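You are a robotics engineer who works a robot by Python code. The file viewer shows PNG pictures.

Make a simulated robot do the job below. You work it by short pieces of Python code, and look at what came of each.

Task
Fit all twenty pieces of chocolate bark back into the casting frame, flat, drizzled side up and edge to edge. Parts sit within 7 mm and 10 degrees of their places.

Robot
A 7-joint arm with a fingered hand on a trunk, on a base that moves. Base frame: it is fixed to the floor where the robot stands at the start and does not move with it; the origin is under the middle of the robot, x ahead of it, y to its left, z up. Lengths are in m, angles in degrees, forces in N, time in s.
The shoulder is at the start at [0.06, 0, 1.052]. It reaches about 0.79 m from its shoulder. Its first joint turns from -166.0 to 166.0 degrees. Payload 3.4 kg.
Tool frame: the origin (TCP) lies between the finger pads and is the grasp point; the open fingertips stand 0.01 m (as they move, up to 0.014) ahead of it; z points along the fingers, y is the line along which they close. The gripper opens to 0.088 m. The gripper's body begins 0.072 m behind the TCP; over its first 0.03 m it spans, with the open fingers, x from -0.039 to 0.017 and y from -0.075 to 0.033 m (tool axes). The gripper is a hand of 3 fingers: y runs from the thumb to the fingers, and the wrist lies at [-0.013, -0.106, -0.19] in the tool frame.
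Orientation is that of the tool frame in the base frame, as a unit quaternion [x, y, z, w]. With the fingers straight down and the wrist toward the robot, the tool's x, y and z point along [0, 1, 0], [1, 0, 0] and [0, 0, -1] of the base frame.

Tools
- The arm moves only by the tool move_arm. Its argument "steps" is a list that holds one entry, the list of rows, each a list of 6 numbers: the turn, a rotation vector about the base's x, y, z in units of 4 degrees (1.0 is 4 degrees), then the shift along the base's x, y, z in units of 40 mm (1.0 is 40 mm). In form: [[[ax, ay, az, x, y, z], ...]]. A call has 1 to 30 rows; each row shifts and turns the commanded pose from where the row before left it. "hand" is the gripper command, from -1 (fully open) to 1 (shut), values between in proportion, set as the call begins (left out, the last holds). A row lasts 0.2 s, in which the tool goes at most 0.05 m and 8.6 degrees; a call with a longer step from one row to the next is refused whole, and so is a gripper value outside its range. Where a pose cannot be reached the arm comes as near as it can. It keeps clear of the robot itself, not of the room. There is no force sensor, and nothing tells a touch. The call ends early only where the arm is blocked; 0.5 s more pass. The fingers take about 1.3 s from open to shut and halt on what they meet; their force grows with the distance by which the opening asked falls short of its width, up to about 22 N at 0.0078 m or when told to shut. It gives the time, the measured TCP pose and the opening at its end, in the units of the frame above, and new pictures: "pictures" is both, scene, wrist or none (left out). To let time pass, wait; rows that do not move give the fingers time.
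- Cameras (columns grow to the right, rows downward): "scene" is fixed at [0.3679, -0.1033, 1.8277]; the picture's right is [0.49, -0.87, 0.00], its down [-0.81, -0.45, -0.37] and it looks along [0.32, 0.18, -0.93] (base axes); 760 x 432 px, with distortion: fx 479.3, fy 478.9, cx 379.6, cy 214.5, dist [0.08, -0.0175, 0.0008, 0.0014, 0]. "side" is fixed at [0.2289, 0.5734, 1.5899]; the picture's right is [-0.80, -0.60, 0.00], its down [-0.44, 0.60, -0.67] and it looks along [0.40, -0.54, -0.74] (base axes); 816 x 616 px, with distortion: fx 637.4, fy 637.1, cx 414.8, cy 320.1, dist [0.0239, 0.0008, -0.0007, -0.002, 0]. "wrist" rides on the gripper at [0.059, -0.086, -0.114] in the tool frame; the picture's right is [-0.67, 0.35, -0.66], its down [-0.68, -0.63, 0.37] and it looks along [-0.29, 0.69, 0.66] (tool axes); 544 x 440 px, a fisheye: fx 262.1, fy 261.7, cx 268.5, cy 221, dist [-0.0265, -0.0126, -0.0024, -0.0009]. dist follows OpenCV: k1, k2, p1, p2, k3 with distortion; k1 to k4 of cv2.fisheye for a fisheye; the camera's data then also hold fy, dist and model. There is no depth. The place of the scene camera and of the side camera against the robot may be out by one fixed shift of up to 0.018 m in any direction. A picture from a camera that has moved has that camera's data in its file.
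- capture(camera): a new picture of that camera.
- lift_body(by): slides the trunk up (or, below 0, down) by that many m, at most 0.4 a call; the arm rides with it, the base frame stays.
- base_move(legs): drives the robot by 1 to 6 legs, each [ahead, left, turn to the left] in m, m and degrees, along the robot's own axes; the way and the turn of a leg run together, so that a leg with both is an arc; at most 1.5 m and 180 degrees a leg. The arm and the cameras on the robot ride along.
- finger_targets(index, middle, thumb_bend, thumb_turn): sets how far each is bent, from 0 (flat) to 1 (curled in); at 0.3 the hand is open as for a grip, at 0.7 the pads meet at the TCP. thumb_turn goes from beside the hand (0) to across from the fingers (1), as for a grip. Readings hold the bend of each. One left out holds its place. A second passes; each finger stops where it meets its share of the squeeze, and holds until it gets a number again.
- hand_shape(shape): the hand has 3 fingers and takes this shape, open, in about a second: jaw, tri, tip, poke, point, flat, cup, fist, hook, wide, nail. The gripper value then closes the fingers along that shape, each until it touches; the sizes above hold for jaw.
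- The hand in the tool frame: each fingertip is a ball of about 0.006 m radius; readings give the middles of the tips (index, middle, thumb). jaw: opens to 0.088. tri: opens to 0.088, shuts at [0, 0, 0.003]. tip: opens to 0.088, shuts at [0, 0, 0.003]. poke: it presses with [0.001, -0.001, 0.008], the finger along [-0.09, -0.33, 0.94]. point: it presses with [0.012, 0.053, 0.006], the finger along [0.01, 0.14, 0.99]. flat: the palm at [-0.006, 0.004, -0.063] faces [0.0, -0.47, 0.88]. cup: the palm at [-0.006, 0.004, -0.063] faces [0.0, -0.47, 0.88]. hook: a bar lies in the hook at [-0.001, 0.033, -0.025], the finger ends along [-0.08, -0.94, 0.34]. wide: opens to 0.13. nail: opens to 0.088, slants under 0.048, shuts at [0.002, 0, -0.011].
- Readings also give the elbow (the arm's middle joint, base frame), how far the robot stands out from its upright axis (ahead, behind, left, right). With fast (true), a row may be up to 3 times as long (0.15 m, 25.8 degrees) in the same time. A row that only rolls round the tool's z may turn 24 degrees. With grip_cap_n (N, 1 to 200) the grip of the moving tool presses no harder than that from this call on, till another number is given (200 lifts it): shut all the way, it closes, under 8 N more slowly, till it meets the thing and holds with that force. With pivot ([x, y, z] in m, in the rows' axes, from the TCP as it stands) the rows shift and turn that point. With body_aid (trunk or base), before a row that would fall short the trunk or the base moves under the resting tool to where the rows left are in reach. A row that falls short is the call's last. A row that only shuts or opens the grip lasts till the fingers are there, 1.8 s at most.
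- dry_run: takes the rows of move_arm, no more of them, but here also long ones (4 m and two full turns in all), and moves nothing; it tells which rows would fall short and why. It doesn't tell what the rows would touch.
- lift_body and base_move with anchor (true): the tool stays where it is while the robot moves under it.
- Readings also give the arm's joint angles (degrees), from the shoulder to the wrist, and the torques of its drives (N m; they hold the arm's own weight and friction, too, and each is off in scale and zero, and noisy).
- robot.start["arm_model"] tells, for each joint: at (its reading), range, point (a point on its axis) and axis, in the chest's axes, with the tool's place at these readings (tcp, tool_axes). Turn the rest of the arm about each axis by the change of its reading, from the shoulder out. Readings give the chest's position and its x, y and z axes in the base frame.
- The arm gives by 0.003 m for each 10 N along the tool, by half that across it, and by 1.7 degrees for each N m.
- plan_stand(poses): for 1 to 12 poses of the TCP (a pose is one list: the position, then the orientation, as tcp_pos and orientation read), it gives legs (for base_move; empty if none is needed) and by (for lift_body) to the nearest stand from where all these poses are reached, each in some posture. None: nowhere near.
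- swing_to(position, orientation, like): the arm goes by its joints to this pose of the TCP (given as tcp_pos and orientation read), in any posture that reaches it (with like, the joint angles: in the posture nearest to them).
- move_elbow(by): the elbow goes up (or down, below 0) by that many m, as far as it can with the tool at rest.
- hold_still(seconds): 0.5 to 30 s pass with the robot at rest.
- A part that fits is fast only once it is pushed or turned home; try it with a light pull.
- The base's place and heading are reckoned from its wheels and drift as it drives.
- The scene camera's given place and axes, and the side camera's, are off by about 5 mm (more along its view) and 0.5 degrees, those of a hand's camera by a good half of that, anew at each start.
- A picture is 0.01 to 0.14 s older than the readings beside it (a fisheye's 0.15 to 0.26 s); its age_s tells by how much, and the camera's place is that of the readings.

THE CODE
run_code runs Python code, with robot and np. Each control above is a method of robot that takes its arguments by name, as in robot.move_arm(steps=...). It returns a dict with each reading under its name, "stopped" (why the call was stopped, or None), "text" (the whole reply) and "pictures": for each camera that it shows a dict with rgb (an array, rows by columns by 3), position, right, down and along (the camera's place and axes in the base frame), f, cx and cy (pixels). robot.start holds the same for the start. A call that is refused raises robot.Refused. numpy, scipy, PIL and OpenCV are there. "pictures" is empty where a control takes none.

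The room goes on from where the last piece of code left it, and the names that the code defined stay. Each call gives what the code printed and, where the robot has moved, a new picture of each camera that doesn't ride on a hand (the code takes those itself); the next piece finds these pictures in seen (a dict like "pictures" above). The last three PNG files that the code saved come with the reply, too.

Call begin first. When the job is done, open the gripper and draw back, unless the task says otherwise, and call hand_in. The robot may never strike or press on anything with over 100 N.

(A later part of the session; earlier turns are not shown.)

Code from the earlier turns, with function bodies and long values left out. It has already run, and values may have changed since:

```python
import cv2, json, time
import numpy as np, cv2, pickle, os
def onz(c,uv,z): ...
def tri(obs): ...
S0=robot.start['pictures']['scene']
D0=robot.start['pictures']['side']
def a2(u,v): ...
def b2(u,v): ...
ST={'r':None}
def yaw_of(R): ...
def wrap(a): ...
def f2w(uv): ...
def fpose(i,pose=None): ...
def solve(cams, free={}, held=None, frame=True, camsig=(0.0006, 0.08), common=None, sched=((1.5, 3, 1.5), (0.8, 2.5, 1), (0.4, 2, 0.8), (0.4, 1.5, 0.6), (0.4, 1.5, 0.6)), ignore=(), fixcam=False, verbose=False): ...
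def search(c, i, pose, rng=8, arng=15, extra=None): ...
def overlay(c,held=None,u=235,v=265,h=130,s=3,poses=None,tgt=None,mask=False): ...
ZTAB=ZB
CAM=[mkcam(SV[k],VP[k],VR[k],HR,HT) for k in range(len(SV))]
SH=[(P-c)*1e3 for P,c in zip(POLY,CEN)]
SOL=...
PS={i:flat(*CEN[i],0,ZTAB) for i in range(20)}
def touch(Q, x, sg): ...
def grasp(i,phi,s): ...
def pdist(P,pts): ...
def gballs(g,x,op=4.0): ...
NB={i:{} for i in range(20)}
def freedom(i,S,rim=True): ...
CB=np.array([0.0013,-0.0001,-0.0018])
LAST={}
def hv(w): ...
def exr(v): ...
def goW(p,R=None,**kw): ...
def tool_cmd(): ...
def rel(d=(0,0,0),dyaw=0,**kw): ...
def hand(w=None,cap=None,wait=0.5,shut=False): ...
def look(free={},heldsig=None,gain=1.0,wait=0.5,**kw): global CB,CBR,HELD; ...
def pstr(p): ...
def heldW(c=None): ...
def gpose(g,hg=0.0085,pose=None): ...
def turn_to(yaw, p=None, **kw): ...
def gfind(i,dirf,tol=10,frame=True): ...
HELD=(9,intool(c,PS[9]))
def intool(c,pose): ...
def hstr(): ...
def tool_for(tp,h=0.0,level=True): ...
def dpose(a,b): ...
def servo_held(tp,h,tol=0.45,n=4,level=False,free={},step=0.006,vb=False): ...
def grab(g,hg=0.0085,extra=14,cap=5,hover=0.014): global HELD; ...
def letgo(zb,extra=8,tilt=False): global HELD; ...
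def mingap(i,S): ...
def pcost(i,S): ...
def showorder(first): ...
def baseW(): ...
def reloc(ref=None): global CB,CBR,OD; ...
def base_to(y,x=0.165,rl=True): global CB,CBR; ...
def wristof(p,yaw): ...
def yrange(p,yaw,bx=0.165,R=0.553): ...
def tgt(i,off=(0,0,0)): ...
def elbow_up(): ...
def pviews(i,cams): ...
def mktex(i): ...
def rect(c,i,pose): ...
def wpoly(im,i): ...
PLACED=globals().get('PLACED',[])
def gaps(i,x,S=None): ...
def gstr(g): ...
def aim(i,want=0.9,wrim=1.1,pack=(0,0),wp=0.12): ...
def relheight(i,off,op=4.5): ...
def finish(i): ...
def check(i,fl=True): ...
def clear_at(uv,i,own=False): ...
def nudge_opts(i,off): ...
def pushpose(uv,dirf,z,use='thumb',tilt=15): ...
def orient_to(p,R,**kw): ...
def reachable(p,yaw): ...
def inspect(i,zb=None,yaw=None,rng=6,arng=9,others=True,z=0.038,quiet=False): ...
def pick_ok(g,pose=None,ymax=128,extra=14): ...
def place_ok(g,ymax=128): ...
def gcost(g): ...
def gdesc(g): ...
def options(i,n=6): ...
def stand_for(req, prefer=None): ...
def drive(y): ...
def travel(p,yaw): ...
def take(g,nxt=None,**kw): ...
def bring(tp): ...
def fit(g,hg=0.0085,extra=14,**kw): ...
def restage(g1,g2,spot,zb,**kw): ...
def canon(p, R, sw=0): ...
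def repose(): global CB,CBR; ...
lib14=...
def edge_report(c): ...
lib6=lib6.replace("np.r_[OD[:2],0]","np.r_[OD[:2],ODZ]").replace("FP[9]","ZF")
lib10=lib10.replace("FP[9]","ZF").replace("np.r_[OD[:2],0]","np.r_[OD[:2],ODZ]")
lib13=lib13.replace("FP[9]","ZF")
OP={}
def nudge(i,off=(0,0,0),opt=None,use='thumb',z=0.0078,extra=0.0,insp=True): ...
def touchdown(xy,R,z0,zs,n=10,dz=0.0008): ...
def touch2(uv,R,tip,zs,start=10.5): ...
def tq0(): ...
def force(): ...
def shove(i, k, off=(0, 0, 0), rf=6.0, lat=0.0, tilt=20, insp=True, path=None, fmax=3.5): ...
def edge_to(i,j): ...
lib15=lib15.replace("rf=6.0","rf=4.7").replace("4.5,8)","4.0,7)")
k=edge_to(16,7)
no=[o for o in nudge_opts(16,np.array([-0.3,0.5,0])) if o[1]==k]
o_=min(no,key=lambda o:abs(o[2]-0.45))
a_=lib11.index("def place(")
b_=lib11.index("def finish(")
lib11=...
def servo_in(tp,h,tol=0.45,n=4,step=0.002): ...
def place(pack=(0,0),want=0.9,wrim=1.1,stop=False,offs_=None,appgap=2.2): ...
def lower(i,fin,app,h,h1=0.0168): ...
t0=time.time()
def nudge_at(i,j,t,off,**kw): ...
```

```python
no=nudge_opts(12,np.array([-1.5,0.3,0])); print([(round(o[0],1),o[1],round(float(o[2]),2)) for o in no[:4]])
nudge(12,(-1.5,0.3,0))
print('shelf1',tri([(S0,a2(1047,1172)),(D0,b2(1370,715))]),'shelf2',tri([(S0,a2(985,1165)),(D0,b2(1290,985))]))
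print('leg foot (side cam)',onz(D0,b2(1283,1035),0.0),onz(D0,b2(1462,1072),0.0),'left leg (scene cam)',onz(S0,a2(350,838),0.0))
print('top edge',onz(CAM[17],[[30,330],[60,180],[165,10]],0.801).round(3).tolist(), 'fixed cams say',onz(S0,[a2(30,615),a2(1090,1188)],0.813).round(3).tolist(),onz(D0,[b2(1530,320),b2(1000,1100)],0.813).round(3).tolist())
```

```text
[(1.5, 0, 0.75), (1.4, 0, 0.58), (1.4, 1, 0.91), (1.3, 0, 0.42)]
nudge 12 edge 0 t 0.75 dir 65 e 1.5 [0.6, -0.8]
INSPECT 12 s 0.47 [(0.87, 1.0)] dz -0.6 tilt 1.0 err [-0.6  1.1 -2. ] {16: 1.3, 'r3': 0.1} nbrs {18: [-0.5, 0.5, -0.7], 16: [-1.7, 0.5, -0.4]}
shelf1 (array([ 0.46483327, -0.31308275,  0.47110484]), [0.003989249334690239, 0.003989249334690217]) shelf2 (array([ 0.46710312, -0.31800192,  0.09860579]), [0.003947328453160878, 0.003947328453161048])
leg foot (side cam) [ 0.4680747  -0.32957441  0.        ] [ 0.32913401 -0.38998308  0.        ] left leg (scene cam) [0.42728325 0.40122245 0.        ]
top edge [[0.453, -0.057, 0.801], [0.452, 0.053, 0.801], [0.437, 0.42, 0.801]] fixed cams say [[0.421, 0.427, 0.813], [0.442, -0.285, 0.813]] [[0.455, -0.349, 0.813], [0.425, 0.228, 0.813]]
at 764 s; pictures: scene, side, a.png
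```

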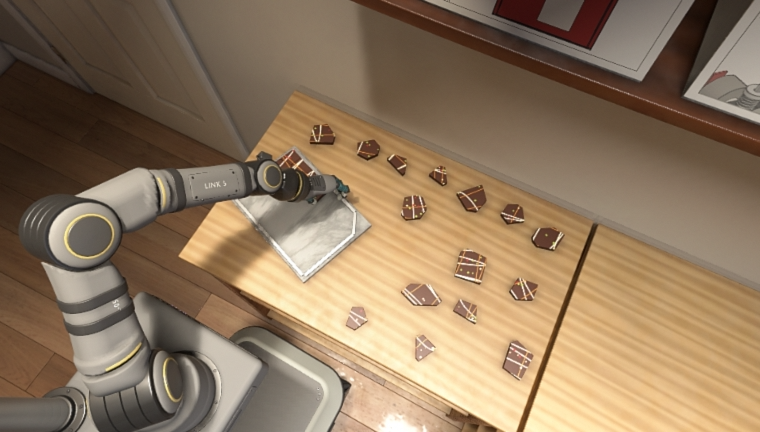

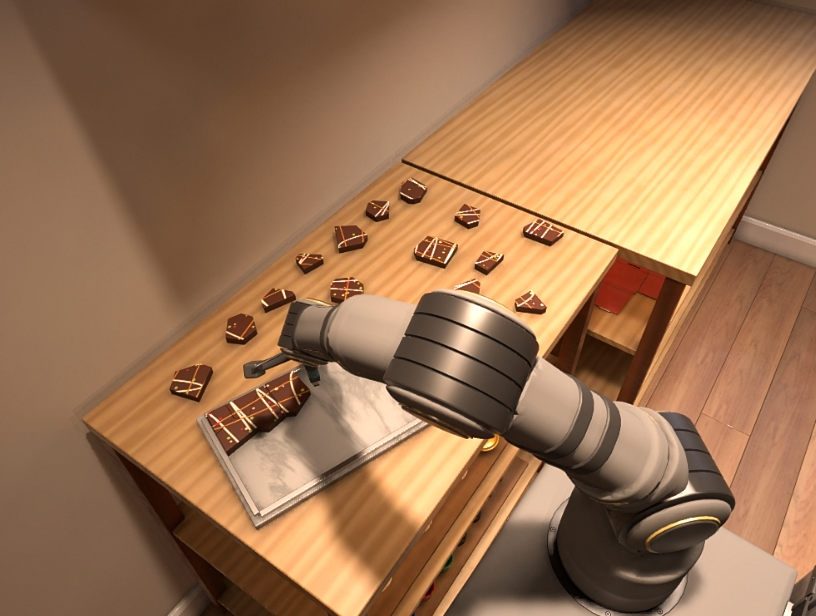

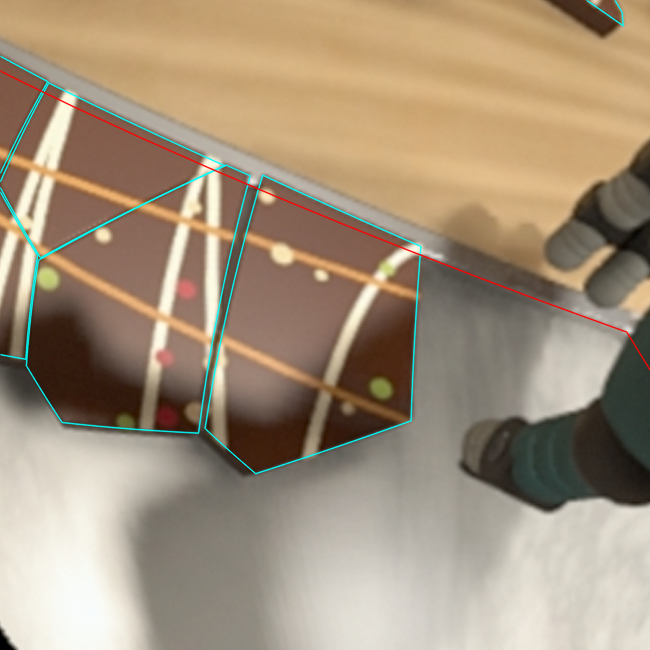

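```python
lib10=lib10.replace("def base_to(y,x=0.165,rl=True):","def base_to(y,x=0.18,rl=True):").replace("assert cur()[0][2]>0.85","assert cur()[0][2]>0.85 and -0.085<y<0.37").replace("bx=0.165,R=0.553","bx=0.18,R=0.563").replace("return (round(w[1]-h,3),round(w[1]+h,3))","return (round(max(w[1]-h,-0.14),3),round(min(w[1]+h,0.42),3))")
a_=lib14.index("def stand_for("); b_=lib14.index("ZSAFE=")
lib14=lib14[:a_]+r'''
def stand_for(req,prefer=None):
    ys=np.arange(-0.08,0.361,0.01); bw=baseW(); b=bw[1]; ys=np.r_[b,ys]; xs=np.r_[bw[0],np.full(len(ys)-1,0.18)]+0.0608; sc=np.zeros(len(ys))
    for p,y in req:
        w=wristof(p,y); d=np.hypot(w[0]-xs,w[1]-ys); lim=max(0.545,min(0.565,d[1:].min()+0.003))
        sc+=np.where((d>lim)|(d<0.275),1e3,0)+np.maximum(0,d-0.50)*8+np.maximum(0,0.37-d)*8
    sc[1:]+=0.35+0.5*abs(ys[1:]-(b if prefer is None else prefer)); k=sc.argmin()
    return None if sc[k]>=1e3 else float(ys[k])
'''+lib14[b_:]
lib14=lib14.replace("[0.69,b[1]+yy-y,0.885]); base_to(y)","[0.69,b[1]+yy-y,0.885]); base_to(y)").replace("turn_to(float(np.clip(ST['yaw'],-20,40)),[0.69,b[1]+yy-y,0.885])","travel(np.array([0.765,b[1]+yy-y]),float(np.clip(ST['yaw'],-20,40))); rel([0,0,0.012])")
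exec(lib10); exec(lib14); open('lib10.py','w').write(lib10); open('lib14.py','w').write(lib14)
t0=time.time(); fit(OP[15][1],hg=0.0105,pack=(-0.5,1.0),want=0.8); print(time.time()-t0,ST['r']['joint angles'])
```

```text
reloc [[1.1, 0.4], [-0.4, 0.4]] OD [ 0.18 -0.73 -0.21] base [ 0.182  0.18  -0.113] dz 0.2 sd [0.13 0.13 0.14] {0: 0.99, 1: 0.95, 7: 0.76, 9: 0.99, 12: 0.92, 16: 0.99, 18: 0.97, 'fr': 179}
grab 15 err [-0.2  0.1 -0.5] open 55.4 of 59.4 moved [ 1.7 -0.1 -0.4  0.1] in-hand [-0.1  2.9  1. ] n [-0.  -0.3] yaw 78.1 [(0.98, 0.55)]
aim [-0.8  0.1 -0.1] {8: 2.6, 16: 0.8, 'r4': 1.1} approach [ 0. -2.  0.] min gap 2.0 release 3.1 (rim)
down [-0.  -0.  -0.1 -0.4] F [-0.7  0.   0.8] slip [ 0.1 -0.1 -0.1] 0.9
final [ 0.2 -0.3  0.1 -0.1] [ 0.1  0.  -0.3] {8: 2.3, 16: 0.4, 'r4': 1.3}
letgo 15 shift (tool xy) [0.3 0.2] dz -3.0 dyaw 1.2 [(0.84, 0.73)] [679.3 348.7 826.1 | yaw -100.0 tilt 0.4]
INSPECT 15 s 0.33 [(0.91, 1.0)] dz -2.0 tilt 1.8 err [0.2 0.8 1.9] {8: 1.3, 16: 0.4, 'r4': 1.6} nbrs {9: [-0.1, 1.3, -1.7], 18: [-0.3, 0.3, -0.5], 8: [-1.2, 1.6, 0.1], 16: [-0.7, 1.2, 0.2]}
93.30224061012268 [-56.5, 56.2, -37.3, 75.5, 5.4, 83.9, 134.0]
at 813 s; pictures: scene, side, a.png
```

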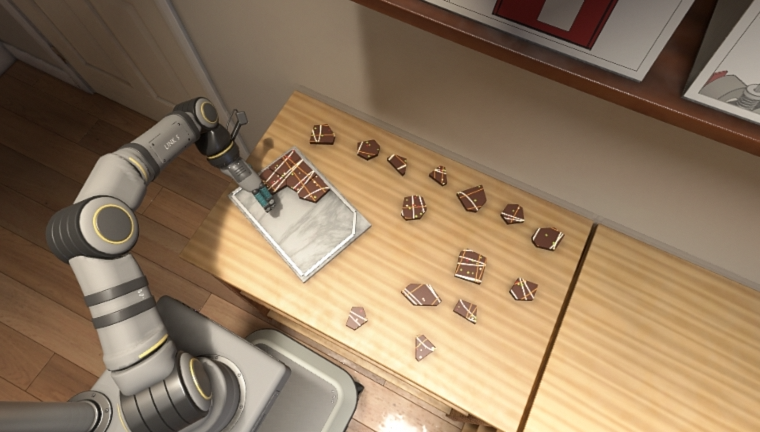

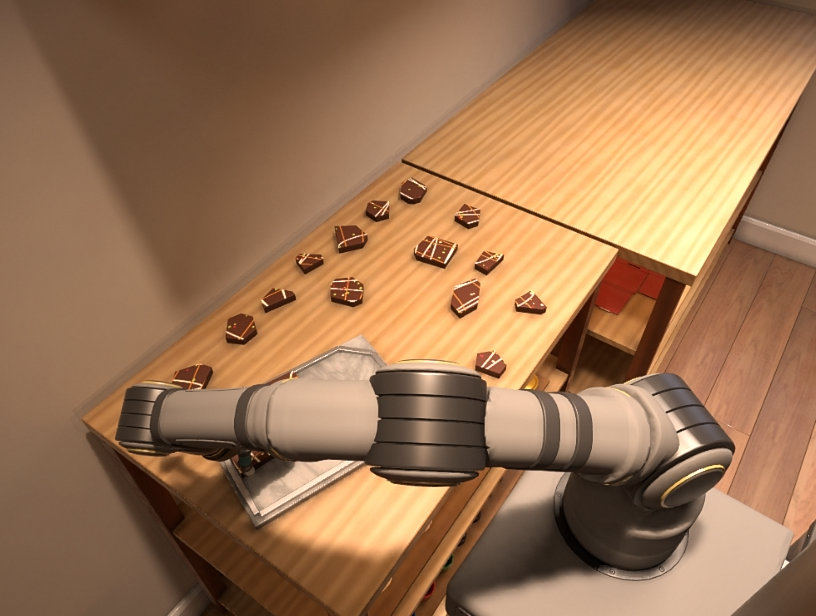

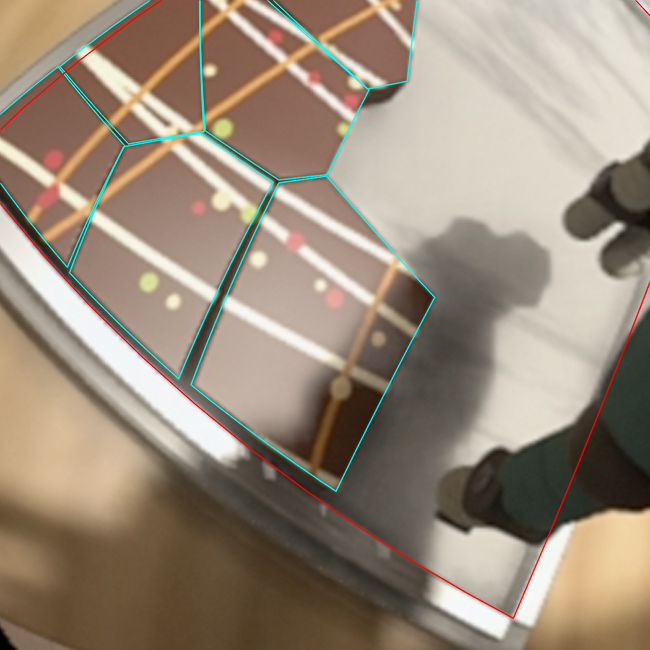

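```python
lib6=lib6.replace("    I=cv2.GaussianBlur(I,(0,0),1.2/res); out=[]","    I=cv2.morphologyEx(I,cv2.MORPH_TOPHAT,cv2.getStructuringElement(cv2.MORPH_ELLIPSE,(11,11))); I=np.sqrt(I+4)*10\n    I=cv2.GaussianBlur(I,(0,0),1.0/res); out=[]").replace("Tb=cv2.GaussianBlur(TEXF[i],(0,0),1.2/TR)","Tb=cv2.GaussianBlur(np.sqrt(4+cv2.morphologyEx(TEXF[i],cv2.MORPH_TOPHAT,cv2.getStructuringElement(cv2.MORPH_ELLIPSE,(33,33))))*10,(0,0),1.0/TR)").replace("-100)*","-30)*")
exec(lib6); open('lib6.py','w').write(lib6)
print([ (i,round(search(LAST['c'],i,PS[i],6,6)[1],2),dpose(search(LAST['c'],i,PS[i],6,6)[0],PS[i]).round(1).tolist()) for i in (15,8,16)])
lib13=lib13.replace("y0=ST['yaw']+wrap(yaw_of(R)-ST['yaw']) if yaw is None else yaw","y0=float(np.clip(ST['yaw'],0,70)) if yaw is None else yaw").replace("    turn_to(y,p); c=view","    travel(p,y); goW(p); c=view")
exec(lib13); open('lib13.py','w').write(lib13)
inspect(15)
for i in (10,7,0): print('piece',i); OP[i]=options(i,4)
```

```text
[(15, 0.94, [0.0, 0.0, 0.0, 0.0]), (8, 0.92, [0.0, 0.0, 0.0, 0.0]), (16, 0.97, [0.0, 0.0, 0.0, 0.0])]
INSPECT 15 s 0.98 [(0.98, 1.0)] dz -0.2 tilt 0.4 err [0.  0.8 1.8] {8: 1.6, 16: 0.7, 'r4': 1.5} nbrs {9: [-0.2, 1.7, -2.0], 18: [-0.7, 0.7, 0.2], 8: [-1.3, 1.9, 0.0], 16: [-0.7, 1.5, 0.1]}
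piece 10
0 dir 353 phi 4 s 0 q 10 w 65 a [-3, -3, -6] mg [13, 18, 23] blk [] c 3.8 | pick (4, -0.14, 0.256) place (-115, 0.092, 0.42)
1 dir 177 phi 188 s 0 q 11 w 65 a [2, 2, 7] mg [23, 18, 18] blk [] c 4.1 | pick None place (69, -0.14, 0.42)
2 dir 269 phi 280 s 2 q 5 w 58 a [0, 0, -3] mg [19, 26, 22] blk [15] c 5.0 | pick (-80, -0.14, 0.296) place None
3 dir 93 phi 104 s -2 q 6 w 58 a [-1, -1, 4] mg [25, 17, 24] blk [15] c 5.1 | pick (104, -0.14, -0.032) place (-15, -0.11, 0.42)
piece 7
0 dir 103 phi 40 s 0 q 6 w 55 a [1, 1, 4] mg [8, 7, 9] blk [16] c 5.1 | pick (40, -0.14, 0.261) place (-5, -0.14, 0.42)
1 dir 279 phi 216 s 0 q 7 w 55 a [0, 0, -5] mg [4, 14, 13] blk [16] c 5.2 | pick None place None
2 dir 351 phi 288 s 2 q 16 w 52 a [27, -24, 0] mg [5, 6, 18] blk [15] c 10.8 | pick (-72, -0.125, 0.383) place (-117, 0.065, 0.42)
3 dir 43 phi 340 s 2 q 16 w 62 a [22, -25, 1] mg [4, 7, 5] blk [12] c 11.2 | pick (-20, -0.14, 0.41) place (-65, -0.04, 0.42)
piece 0
0 dir 170 phi 108 s 4 q 3 w 56 a [0, 0, -1] mg [15, 16, 7] blk [] c 0.9 | pick None place (62, -0.14, 0.42)
1 dir 274 phi 212 s 0 q 7 w 49 a [-4, -4, -5] mg [18, 24, 12] blk [] c 2.5 | pick None place None
2 dir 94 phi 32 s 0 q 7 w 49 a [5, 5, 4] mg [13, 4, 25] blk [] c 2.5 | pick (32, 0.053, 0.42) place (-14, -0.14, 0.42)
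3 dir 350 phi 288 s -6 q 9 w 56 a [1, 1, 0] mg [2, 4, 21] blk [] c 2.6 | pick (-72, 0.336, 0.42) place (-118, 0.01, 0.42)
at 822 s; pictures: scene, side, a.png
```

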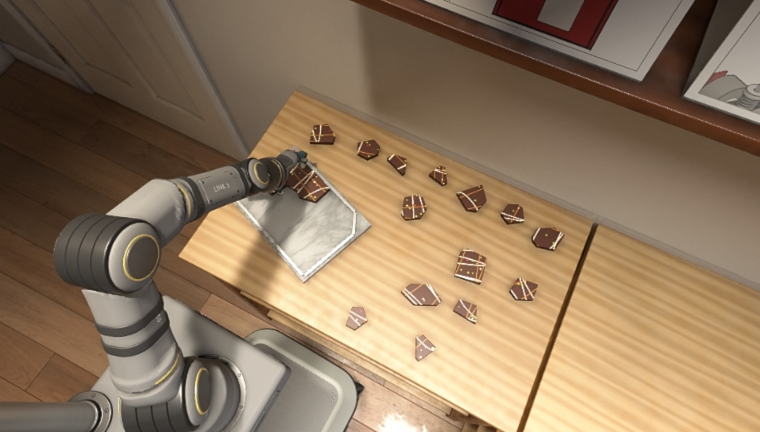

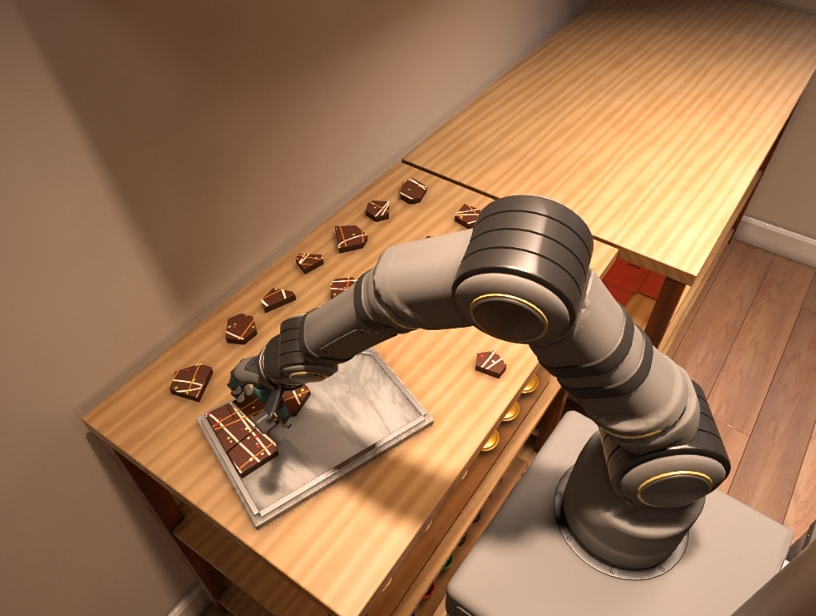

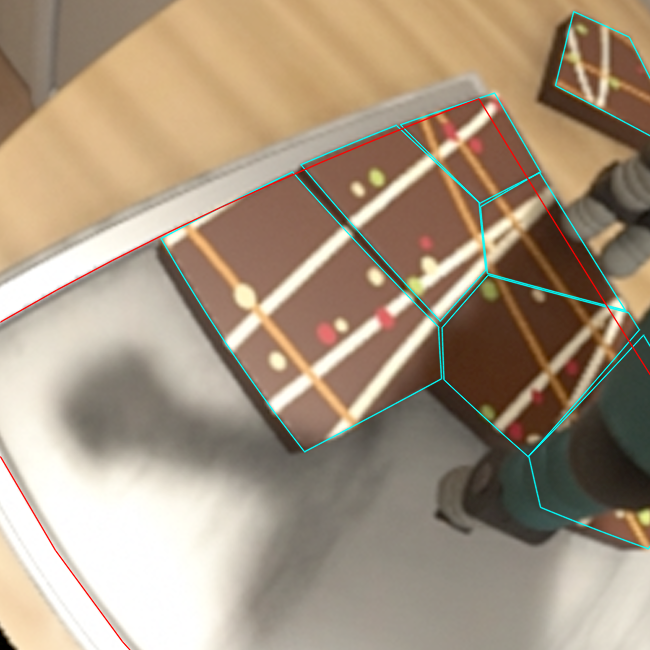

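```python
nudge_at(15,10,0.3,(-0.5,1.6,0))
fit(OP[10][0],hg=0.0105,pack=(-0.3,0.4),want=0.9,wrim=1.3); print(ST['r']['joint angles'])
```

```text
nudge 15 edge 2 t 0.32 dir 92 e 1.3 [-0.1]
INSPECT 15 s 0.96 [(0.95, 1.0)] dz -0.3 tilt 0.5 err [-0.3  2.2  0.5] {8: 0.8, 16: 0.2, 'r4': 1.5} nbrs {9: [-0.2, 1.9, -1.8], 18: [-0.3, 0.7, -0.8], 8: [-1.2, 2.1, -0.0], 16: [-0.6, 1.6, -0.1]}
grab 10 err [-0.6 -0.2  0.3] open 59.3 of 64.7 moved [-0.2 -0.  -0.3  0.2] in-hand [0.1 0.3 1.7] n [ 0.2 -0.6] yaw 94.2 [(0.99, 0.57)]
aim [-0.3  0.4  0. ] {15: 2.8, 'r0': 2.3, 'r4': 1.7} approach [ 0.2  0.4 -0. ] min gap 2.2 release 1.9 (rim)
  touch F [-0.6 -0.2  1.7] e [ 0.2  0.9 -0.7 -0.3]
down [-0.1  0.9 -0.1 -0.8] F [-0.1  0.2  0.8] slip [ 0.5 -0.2 -0.3] 0.5
  touch F [ 0.3 -0.8  1.6] e [-0.2 -0.3 -0.  -0.6]
final [-0.2 -0.3 -0.  -0.6] [ 0.3 -0.8  1.6] {15: 2.6, 'r0': 2.0, 'r4': 1.7}
letgo 10 shift (tool xy) [-0.1 -0.1] dz -1.2 dyaw 0.3 [(0.86, 0.67)] [629.0 364.0 826.6 | yaw -119.3 tilt 0.5]
INSPECT 10 s 0.95 [(0.95, 1.0)] dz 0.2 tilt 0.4 err [ 0.4 -0.5 -0.2] {15: 3.2, 'r0': 1.3, 'r4': 2.3} nbrs {15: [-0.4, 2.0, 0.4]}
[-59.3, 26.5, -38.9, 124.9, -36.6, 0.5, 64.6]
at 896 s; pictures: scene, side, a.png
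```

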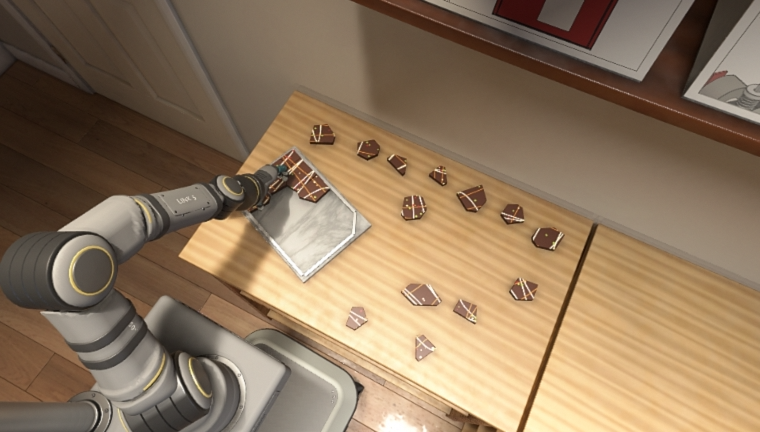

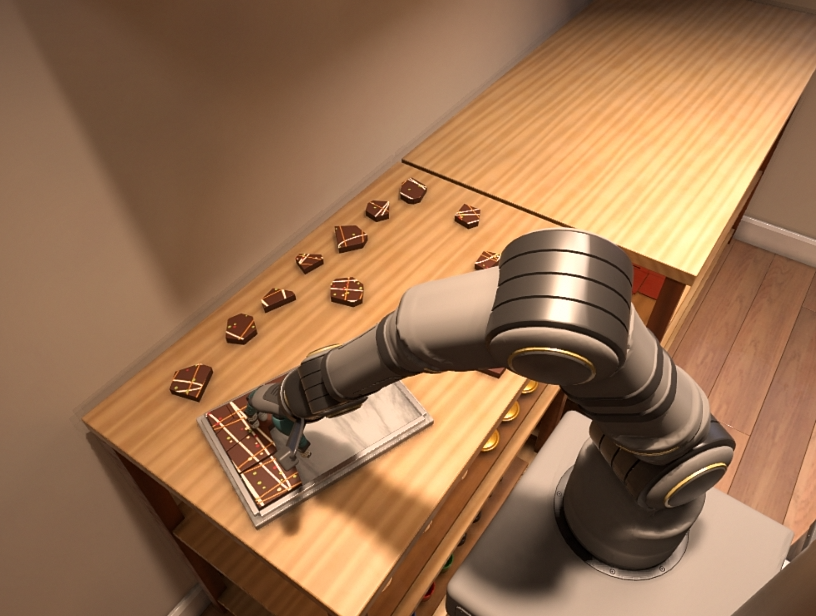

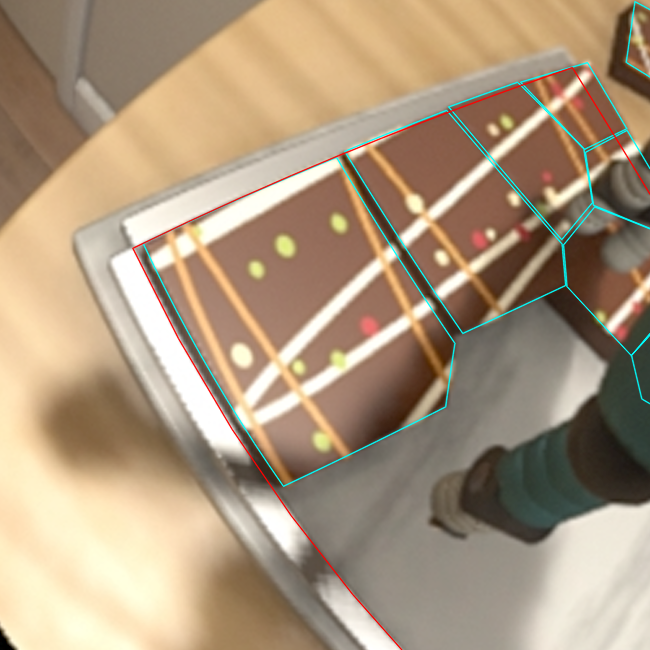

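```python
lib13=lib13.replace("return 0.27<d<0.55","v=w-b[:2]-[0.0608,0]; return 0.29<d<0.55 and (d>0.39 or abs(wrap(yaw-np.degrees(np.arctan2(v[1],v[0]))))>38)")
lib14=lib14.replace("        if r0<0.44: mv(0.46,a0,y0)\n","        if r0<0.44: mv(0.46,a0,y0)\n        if ST['r']['joint angles'][5]<0: repose(); goW(np.r_[tool_cmd()[0][:2],ZSAFE+0.01])\n")
exec(lib13); exec(lib14); open('lib13.py','w').write(lib13); open('lib14.py','w').write(lib14)
fit(OP[7][0],hg=0.0105,pack=(-0.3,0.8),want=0.8); print(ST['r']['joint angles'])
```

```text
reloc [[-1.9, 1.9], [-1.9, 1.9]] OD [ 0.38 -3.17  0.02] base [0.178 0.09  0.22 ] dz -0.3 sd [0.22 0.15 0.21] {0: 0.94, 1: 0.95, 2: 0.96, 12: 0.97, 16: 0.98, 18: 0.97, 'fr': 170}
grab 7 err [ 0.3 -0.4  0.1] open 51.0 of 55.0 moved [-0.2 -0.5 -0.5  0.3] in-hand [ 0.4 -1.2  1.7] n [-0.3  0.1] yaw 129.3 [(0.99, 0.57)]
aim [-0.3  0.8  0. ] {16: 1.9, 12: 0.8, 15: 0.9, 10: 1.2} approach [ 1.9 -1.  -0. ] min gap 1.6 release 10.0 (16)
down [ 0.4 -0.4  0.1  0.3] F [ 0.9  0.5 -0.8] slip [ 0.1 -0.1 -0.2] 0.1
final [0.  0.1 0.4 0.3] [ 0.7  0.3 -0.9] {16: 1.8, 12: 0.9, 15: 0.9, 10: 1.0}
letgo 7 shift (tool xy) [ 0.4 -1.4] dz -7.2 dyaw -0.3 [(0.92, 0.72)] [656.6 299.1 829.1 | yaw -45.4 tilt 1.5]
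INSPECT 7 s 0.96 [(0.94, 1.0)] dz 0.6 tilt 1.0 err [0.2 1.6 0.4] {16: 1.2, 12: 0.9, 15: 1.6, 10: 2.1} nbrs {8: [-1.3, 2.0, 0.0], 16: [-0.7, 1.6, 0.2], 12: [0.1, 1.7, -0.8], 15: [-0.3, 2.1, 0.5], 10: [0.4, -0.4, -0.1]}
[-61.1, 33.0, -35.4, 114.1, -36.0, 18.5, 86.8]
at 942 s; pictures: scene, side, a.png
```

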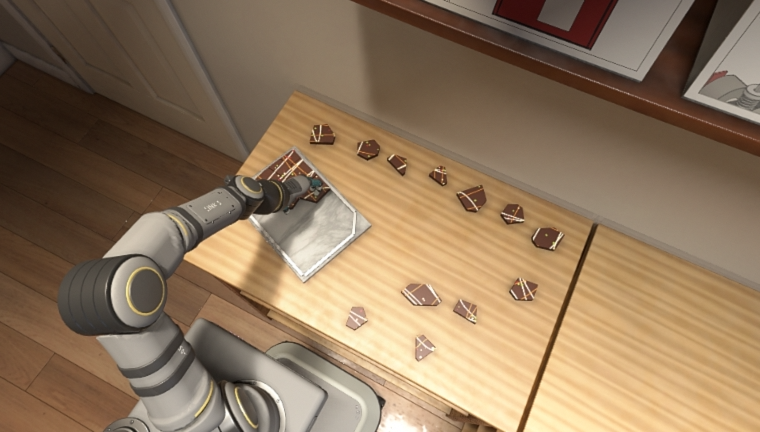

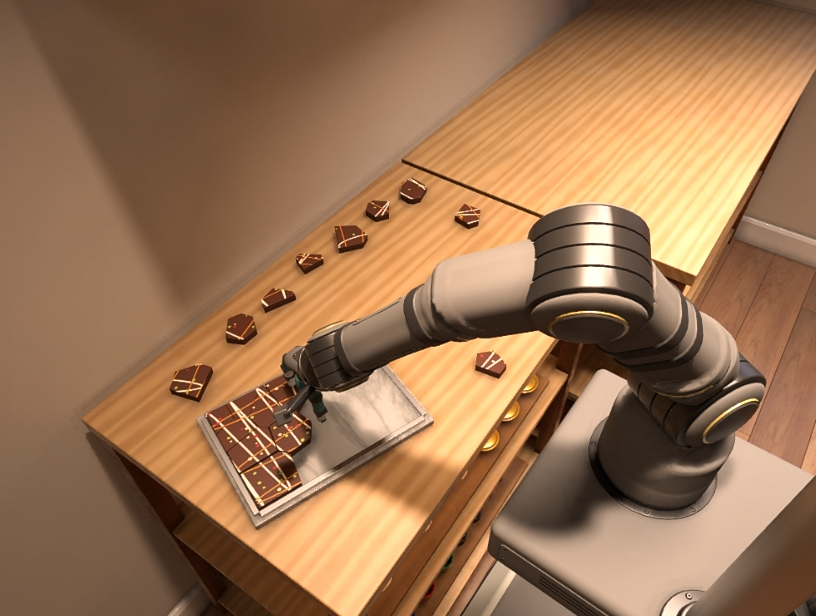

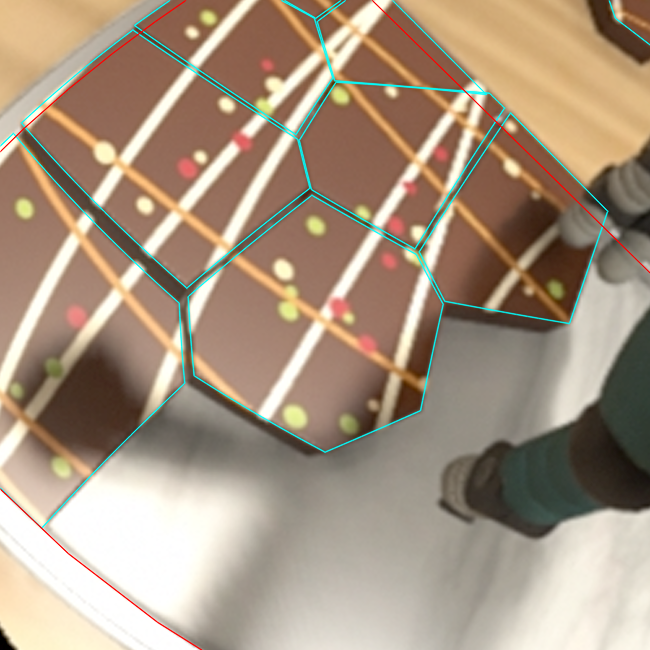

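```python
for i in (0,1,2,5): print('piece',i); OP[i]=options(i,5)
print('back edge',[onz(CAM[k],u,0.801).round(3).tolist() for k,u in [(8,[240,152]),(26,[162,88]),(8,[100,102])]])
```

```text
piece 0
0 dir 170 phi 108 s 4 q 3 w 56 a [0, 0, -1] mg [15, 16, 7] blk [10] c 4.9 | pick None place (62, -0.14, 0.42)
1 dir 274 phi 212 s 0 q 7 w 49 a [-4, -4, -5] mg [18, 24, 12] blk [7] c 5.8 | pick None place None
2 dir 94 phi 32 s 0 q 7 w 49 a [5, 5, 4] mg [13, 4, 25] blk [7] c 5.8 | pick (32, 0.053, 0.42) place (-14, -0.14, 0.42)
3 dir 350 phi 288 s -6 q 9 w 56 a [1, 1, 0] mg [2, 4, 21] blk [10] c 5.9 | pick (-72, 0.336, 0.42) place (-118, 0.01, 0.42)
4 dir 34 phi 332 s -2 q 23 w 61 a [-1, -1, -2] mg [12, 9, 0] blk [10] c 16.8 | pick (-28, 0.101, 0.42) place (-74, -0.05, 0.42)
piece 1
0 dir 192 phi 112 s 0 q 8 w 53 a [5, 5, 5] mg [9, 4, 10] blk [7] c 6.4 | pick None place (84, -0.14, 0.42)
1 dir 12 phi 292 s 0 q 8 w 53 a [-5, -5, -5] mg [3, 4, 12] blk [7] c 6.5 | pick None place (-96, -0.03, 0.42)
2 dir 128 phi 48 s 0 q 13 w 45 a [-6, -6, -9] mg [11, 14, 9] blk [12] c 8.7 | pick None place (20, -0.14, 0.42)
3 dir 312 phi 232 s 0 q 14 w 45 a [5, 5, 10] mg [10, 4, 17] blk [12] c 9.3 | pick None place None
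4 dir 248 phi 168 s 4 q 19 w 50 a [11, 11, 9] mg [6, 7, 9] blk [] c 10.2 | pick None place None
piece 2
0 dir 282 phi 172 s 0 q 21 w 31 a [-12, -12, -14] mg [18, 24, 8] blk [] c 13.0 | pick None place None
1 dir 78 phi 328 s 0 q 24 w 31 a [38, -35, -12] mg [5, 5, 24] blk [] c 15.4 | pick (-32, -0.015, 0.337) place (-30, -0.14, 0.42)
2 dir 102 phi 352 s 4 q 23 w 30 a [14, 14, 12] mg [12, 4, 28] blk [] c 15.8 | pick (-8, -0.079, 0.324) place (-6, -0.14, 0.42)
3 dir 174 phi 64 s 4 q 25 w 55 a [-4, -4, -11] mg [4, 2, 4] blk [] c 17.1 | pick None place (66, -0.14, 0.42)
4 dir 262 phi 152 s 2 q 30 w 35 a [8, 8, 4] mg [23, 19, 0] blk [] c 23.6 | pick None place None
piece 5
0 dir 209 phi 212 s 0 q 6 w 44 a [4, 4, 3] mg [14, 7, 9] blk [] c 1.5 | pick None place (100, -0.14, 0.42)
1 dir 29 phi 32 s -2 q 7 w 44 a [-3, -3, -4] mg [3, 5, 17] blk [] c 1.8 | pick None place (-80, -0.08, 0.42)
2 dir 153 phi 156 s -4 q 12 w 48 a [-6, -6, -6] mg [6, 5, 6] blk [7] c 8.2 | pick None place (44, -0.14, 0.42)
3 dir 49 phi 52 s 0 q 22 w 44 a [31, -23, 16] mg [4, 6, 12] blk [] c 11.9 | pick None place (-60, -0.118, 0.42)
4 dir 321 phi 324 s 2 q 17 w 47 a [18, -25, -6] mg [5, 7, 9] blk [7] c 12.0 | pick (-36, -0.14, 0.009) place None
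back edge [[0.957, -0.341, 0.801], [0.931, 0.447, 0.801], [0.957, -0.174, 0.801]]
at 942 s; pictures: none, as the robot has not moved
```

```python
fit(OP[0][2],hg=0.0105,pack=(-0.2,1.0),want=0.8,wrim=1.5); print(ST['r']['joint angles'])
```

```text
reloc [[0.4, -0.4], [0.4, -0.4], [-1.1, -2.6]] OD [ 0.32 -2.96 -0.04] base [0.181 0.121 0.262] dz 0.4 sd [0.15 0.15 0.15] {0: 0.97, 1: 0.97, 2: 0.97, 12: 0.95, 13: 0.95, 18: 0.98, 'fr': 176}
grab 0 err [ 0.3  0.1 -0.2] open 45.7 of 49.2 moved [ 0.3 -0.4 -0.5  0. ] in-hand [-0.5 -2.5  1.6] n [-0.5 -0.4] yaw 122.1 [(0.91, 0.54)]
aim [ 0.6  0.9 -0.1] {10: 0.8, 7: 1.6, 'r0': 2.8} approach [ 1.8  0.5 -0.1] min gap 2.1 release 9.8 (7)
down [ 0.2 -1.3  0.2 -0.4] F [ 1.1  0.4 -1.5] slip [ 0.  -0.1 -0.1] 0.3
final [0.  0.2 0.5 0.1] [ 1.2  0.4 -1.4] {10: 0.6, 7: 1.6, 'r0': 2.8}
letgo 0 shift (tool xy) [ 0.1 -1.2] dz -6.6 dyaw -2.0 [(0.7, 0.69)] [603.1 310.5 829.6 | yaw -48.4 tilt 3.0]
INSPECT 0 s 0.94 [(0.92, 1.0)] dz -0.8 tilt 1.6 err [2.  2.2 0. ] {10: 2.0, 7: 0.5, 'r0': 4.2} nbrs {10: [0.5, -0.4, -0.1], 7: [0.2, 1.6, 0.3]}
[-70.3, 25.0, -44.0, 129.2, -60.1, 8.6, 101.2]
at 987 s; pictures: scene, side, a.png
```

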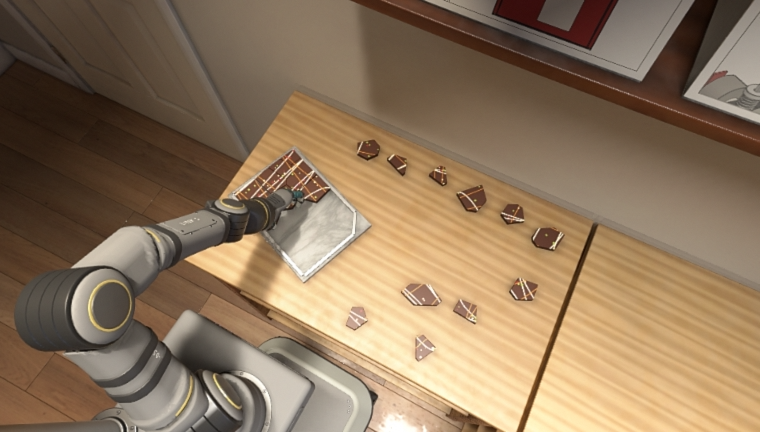

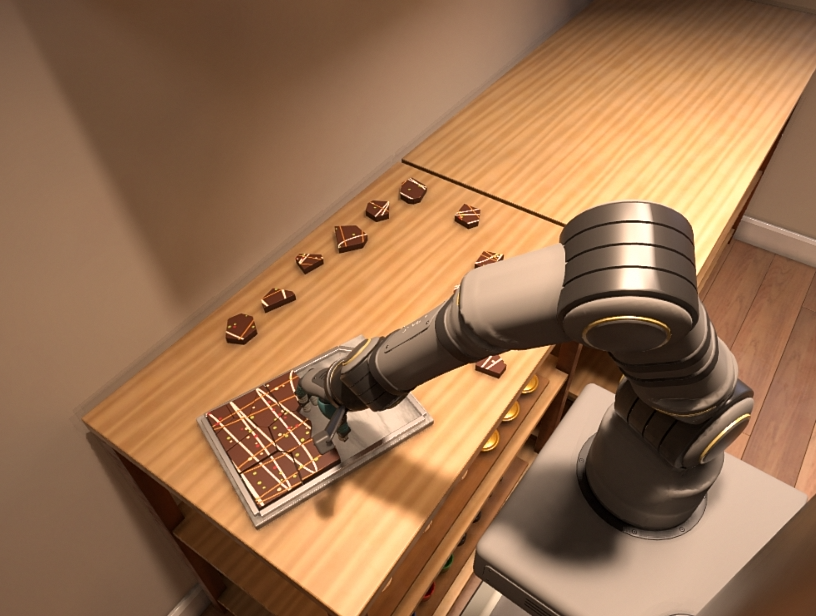

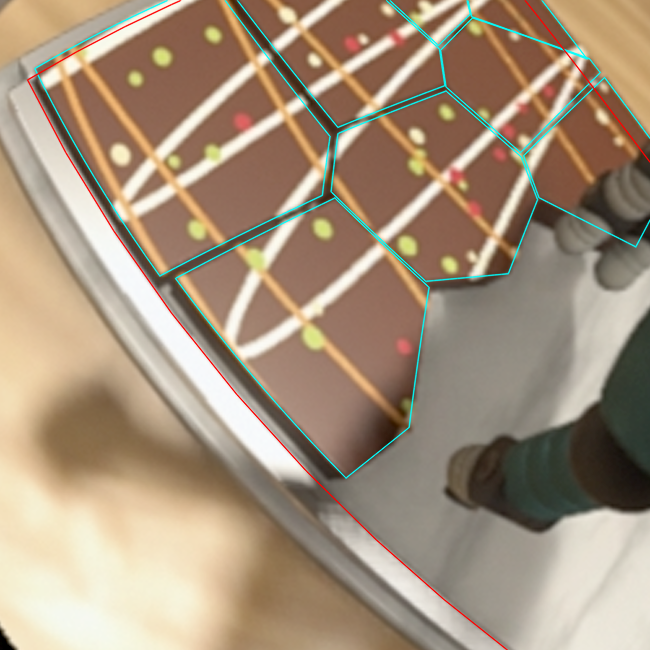

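```python
def tcen(i,j):
    k=edge_to(i,j); a,b=SH[i][k],SH[i][(k+1)%len(SH[i])]; return float(np.clip(-a@(b-a)/((b-a)@(b-a)),0.1,0.9))
nudge_at(0,5,tcen(0,5),(0.0,0.8,0))
fit(OP[2][2],hg=0.0105,pack=(-0.2,0.3),want=0.8,wrim=1.3); print(ST['r']['joint angles'])
```

```text
nudge 0 edge 3 t 0.54 dir -147 e 2.5 [-0.1]
INSPECT 0 s 0.95 [(0.98, 1.0)] dz 0.6 tilt 0.1 err [-0.1  0.7 -0.6] {10: 0.3, 7: 1.6, 'r0': 2.4} nbrs {15: [-0.3, 2.1, 0.5], 10: [0.1, -0.6, -0.1], 7: [0.1, 1.6, 0.0]}
reloc [[2.6, 1.1], [1.1, 1.9], [2.6, 3.4]] OD [ 2.06 -2.1   0.04] base [ 0.181 -0.015  0.035] dz 0.9 sd [0.22 0.22 0.16] {1: 0.82, 2: 0.87, 4: 0.86, 5: 0.88, 12: 0.87, 'fr': 155}
grab 2 err [-0.4 -0.4 -0.5] open 22.6 of 29.6 moved [-1.7 -0.2  0.1  0.2] in-hand [-3.8 -3.5  0.9] n [-0.6  0.6] yaw 81.6 [(1.0, 0.37)]
aim [-0.2  0.3 -0. ] {0: 0.8, 'r0': 2.2} approach [ 1.1  0.2 -0. ] min gap 2.1 release 3.0 (rim)
down [ 0.9 -0.3  0.2  0.4] F [ 0.6  0.6 -0.8] slip [-0.3  0.6 -0.1] 1.0
  touch F [ 1.4 -0.5  1.8] e [-0.3 -0.4 -0.4  0.1]
final [-0.1 -0.4 -0.3 -0.2] [ 0.8  0.7 -1.1] {0: 1.2, 'r0': 2.1}
letgo 2 shift (tool xy) [-0.6  1.1] dz -3.3 dyaw -1.5 [(0.99, 0.59)] [578.3 259.9 825.4 | yaw 0.1 tilt 3.1]
INSPECT 2 s 0.95 [(0.99, 1.0)] dz 1.0 tilt 1.5 err [ 0.6  0.7 -0.1] {0: 1.3, 'r0': 2.6} nbrs {0: [0.2, 0.9, -0.5]}
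[-65.7, 25.5, -26.9, 122.4, -64.9, 15.0, 104.3]
at 1058 s; pictures: scene, side, a.png
```

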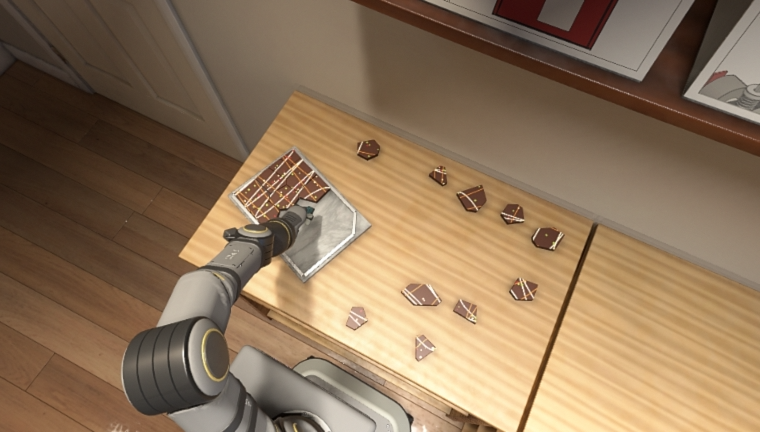

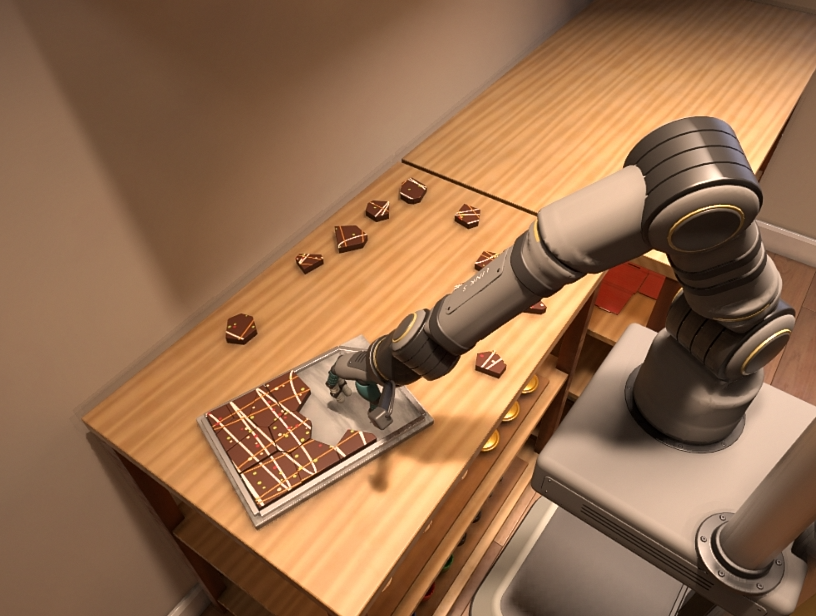

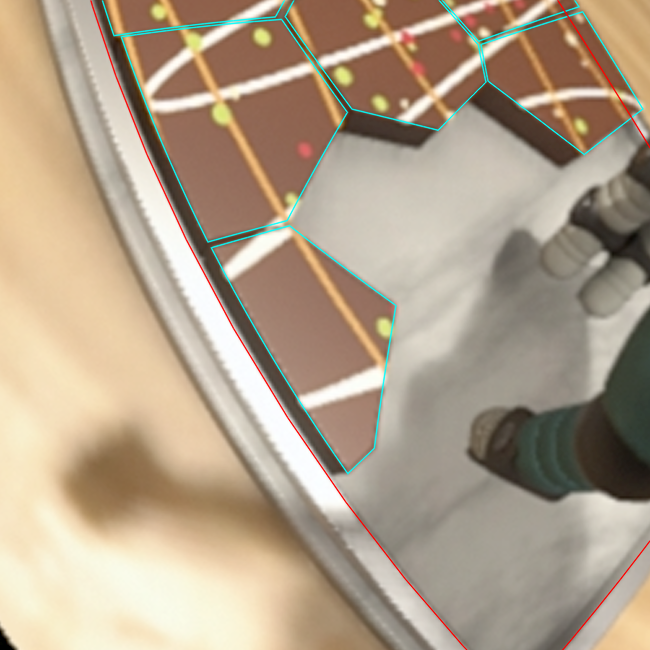

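```python
restage(OP[5][4],OP[5][0],(0.665,0.02),ZTAB); 
fit(OP[5][0],hg=0.0105,pack=(-0.2,0.8),want=0.8); print(ST['r']['joint angles'])
```

```text
reloc [[-1.9, 0.4], [-1.1, 0.4], [-0.4, 0.4]] OD [-0.15 -0.96 -0.04] base [ 0.178 -0.078  0.056] dz 0.0 sd [0.27 0.35 0.18] {1: 0.85, 3: 0.91, 4: 0.89, 11: 0.81}
grab 5 err [0.5 0.2 0.1] open 43.1 of 47.2 moved [ 0.4 -0.6  0.  -0.2] in-hand [-2.9  0.8 -0.6] n [-0.1  0.7] yaw 54.2 [(0.98, 0.47)]
letgo 5 shift (tool xy) [-0.2 -0.3] dz -1.7 dyaw -0.6 [(0.96, 0.64)] [665.0 19.8 813.1 | yaw 99.7 tilt 0.0]
grab 5 err [-0.3  0.3 -0.3] open 39.1 of 44.2 moved [-0.5 -0.  -0.7 -0.3] in-hand [-0.8  1.1  1.3] n [-0.1 -0.5] yaw -57.5 [(0.98, 0.54)]
aim [ 0.1  1.  -0.1] {7: 1.3, 0: 0.8, 2: 1.6} approach [ 1.5  2.  -0.2] min gap 1.9 release 10.1 (0)
down [0.7 0.6 0.6 0. ] F [ 0.1  0.4 -0.2] slip [ 0.2 -0.1  0.2] 0.2
final [ 0.  -0.2 -0.5 -0.1] [ 0.  -0.2  0.1] {7: 1.4, 0: 1.0, 2: 1.6}
letgo 5 shift (tool xy) [-1.6  0.2] dz -11.8 dyaw -0.4 [(0.94, 0.74)] [619.5 265.8 823.7 | yaw -112.1 tilt 1.0]
INSPECT 5 s 0.96 [(0.99, 1.0)] dz -0.6 tilt 0.2 err [ 1.3  2.4 -0.9] {7: 1.2, 0: 3.0, 2: 2.2} nbrs {7: [0.0, 1.2, 0.2], 0: [-0.0, 0.6, -0.6], 2: [0.2, 0.4, -0.3]}
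[0.4, 55.6, 47.2, 84.2, -25.7, 24.8, -27.6]
at 1145 s; pictures: scene, side, a.png
```

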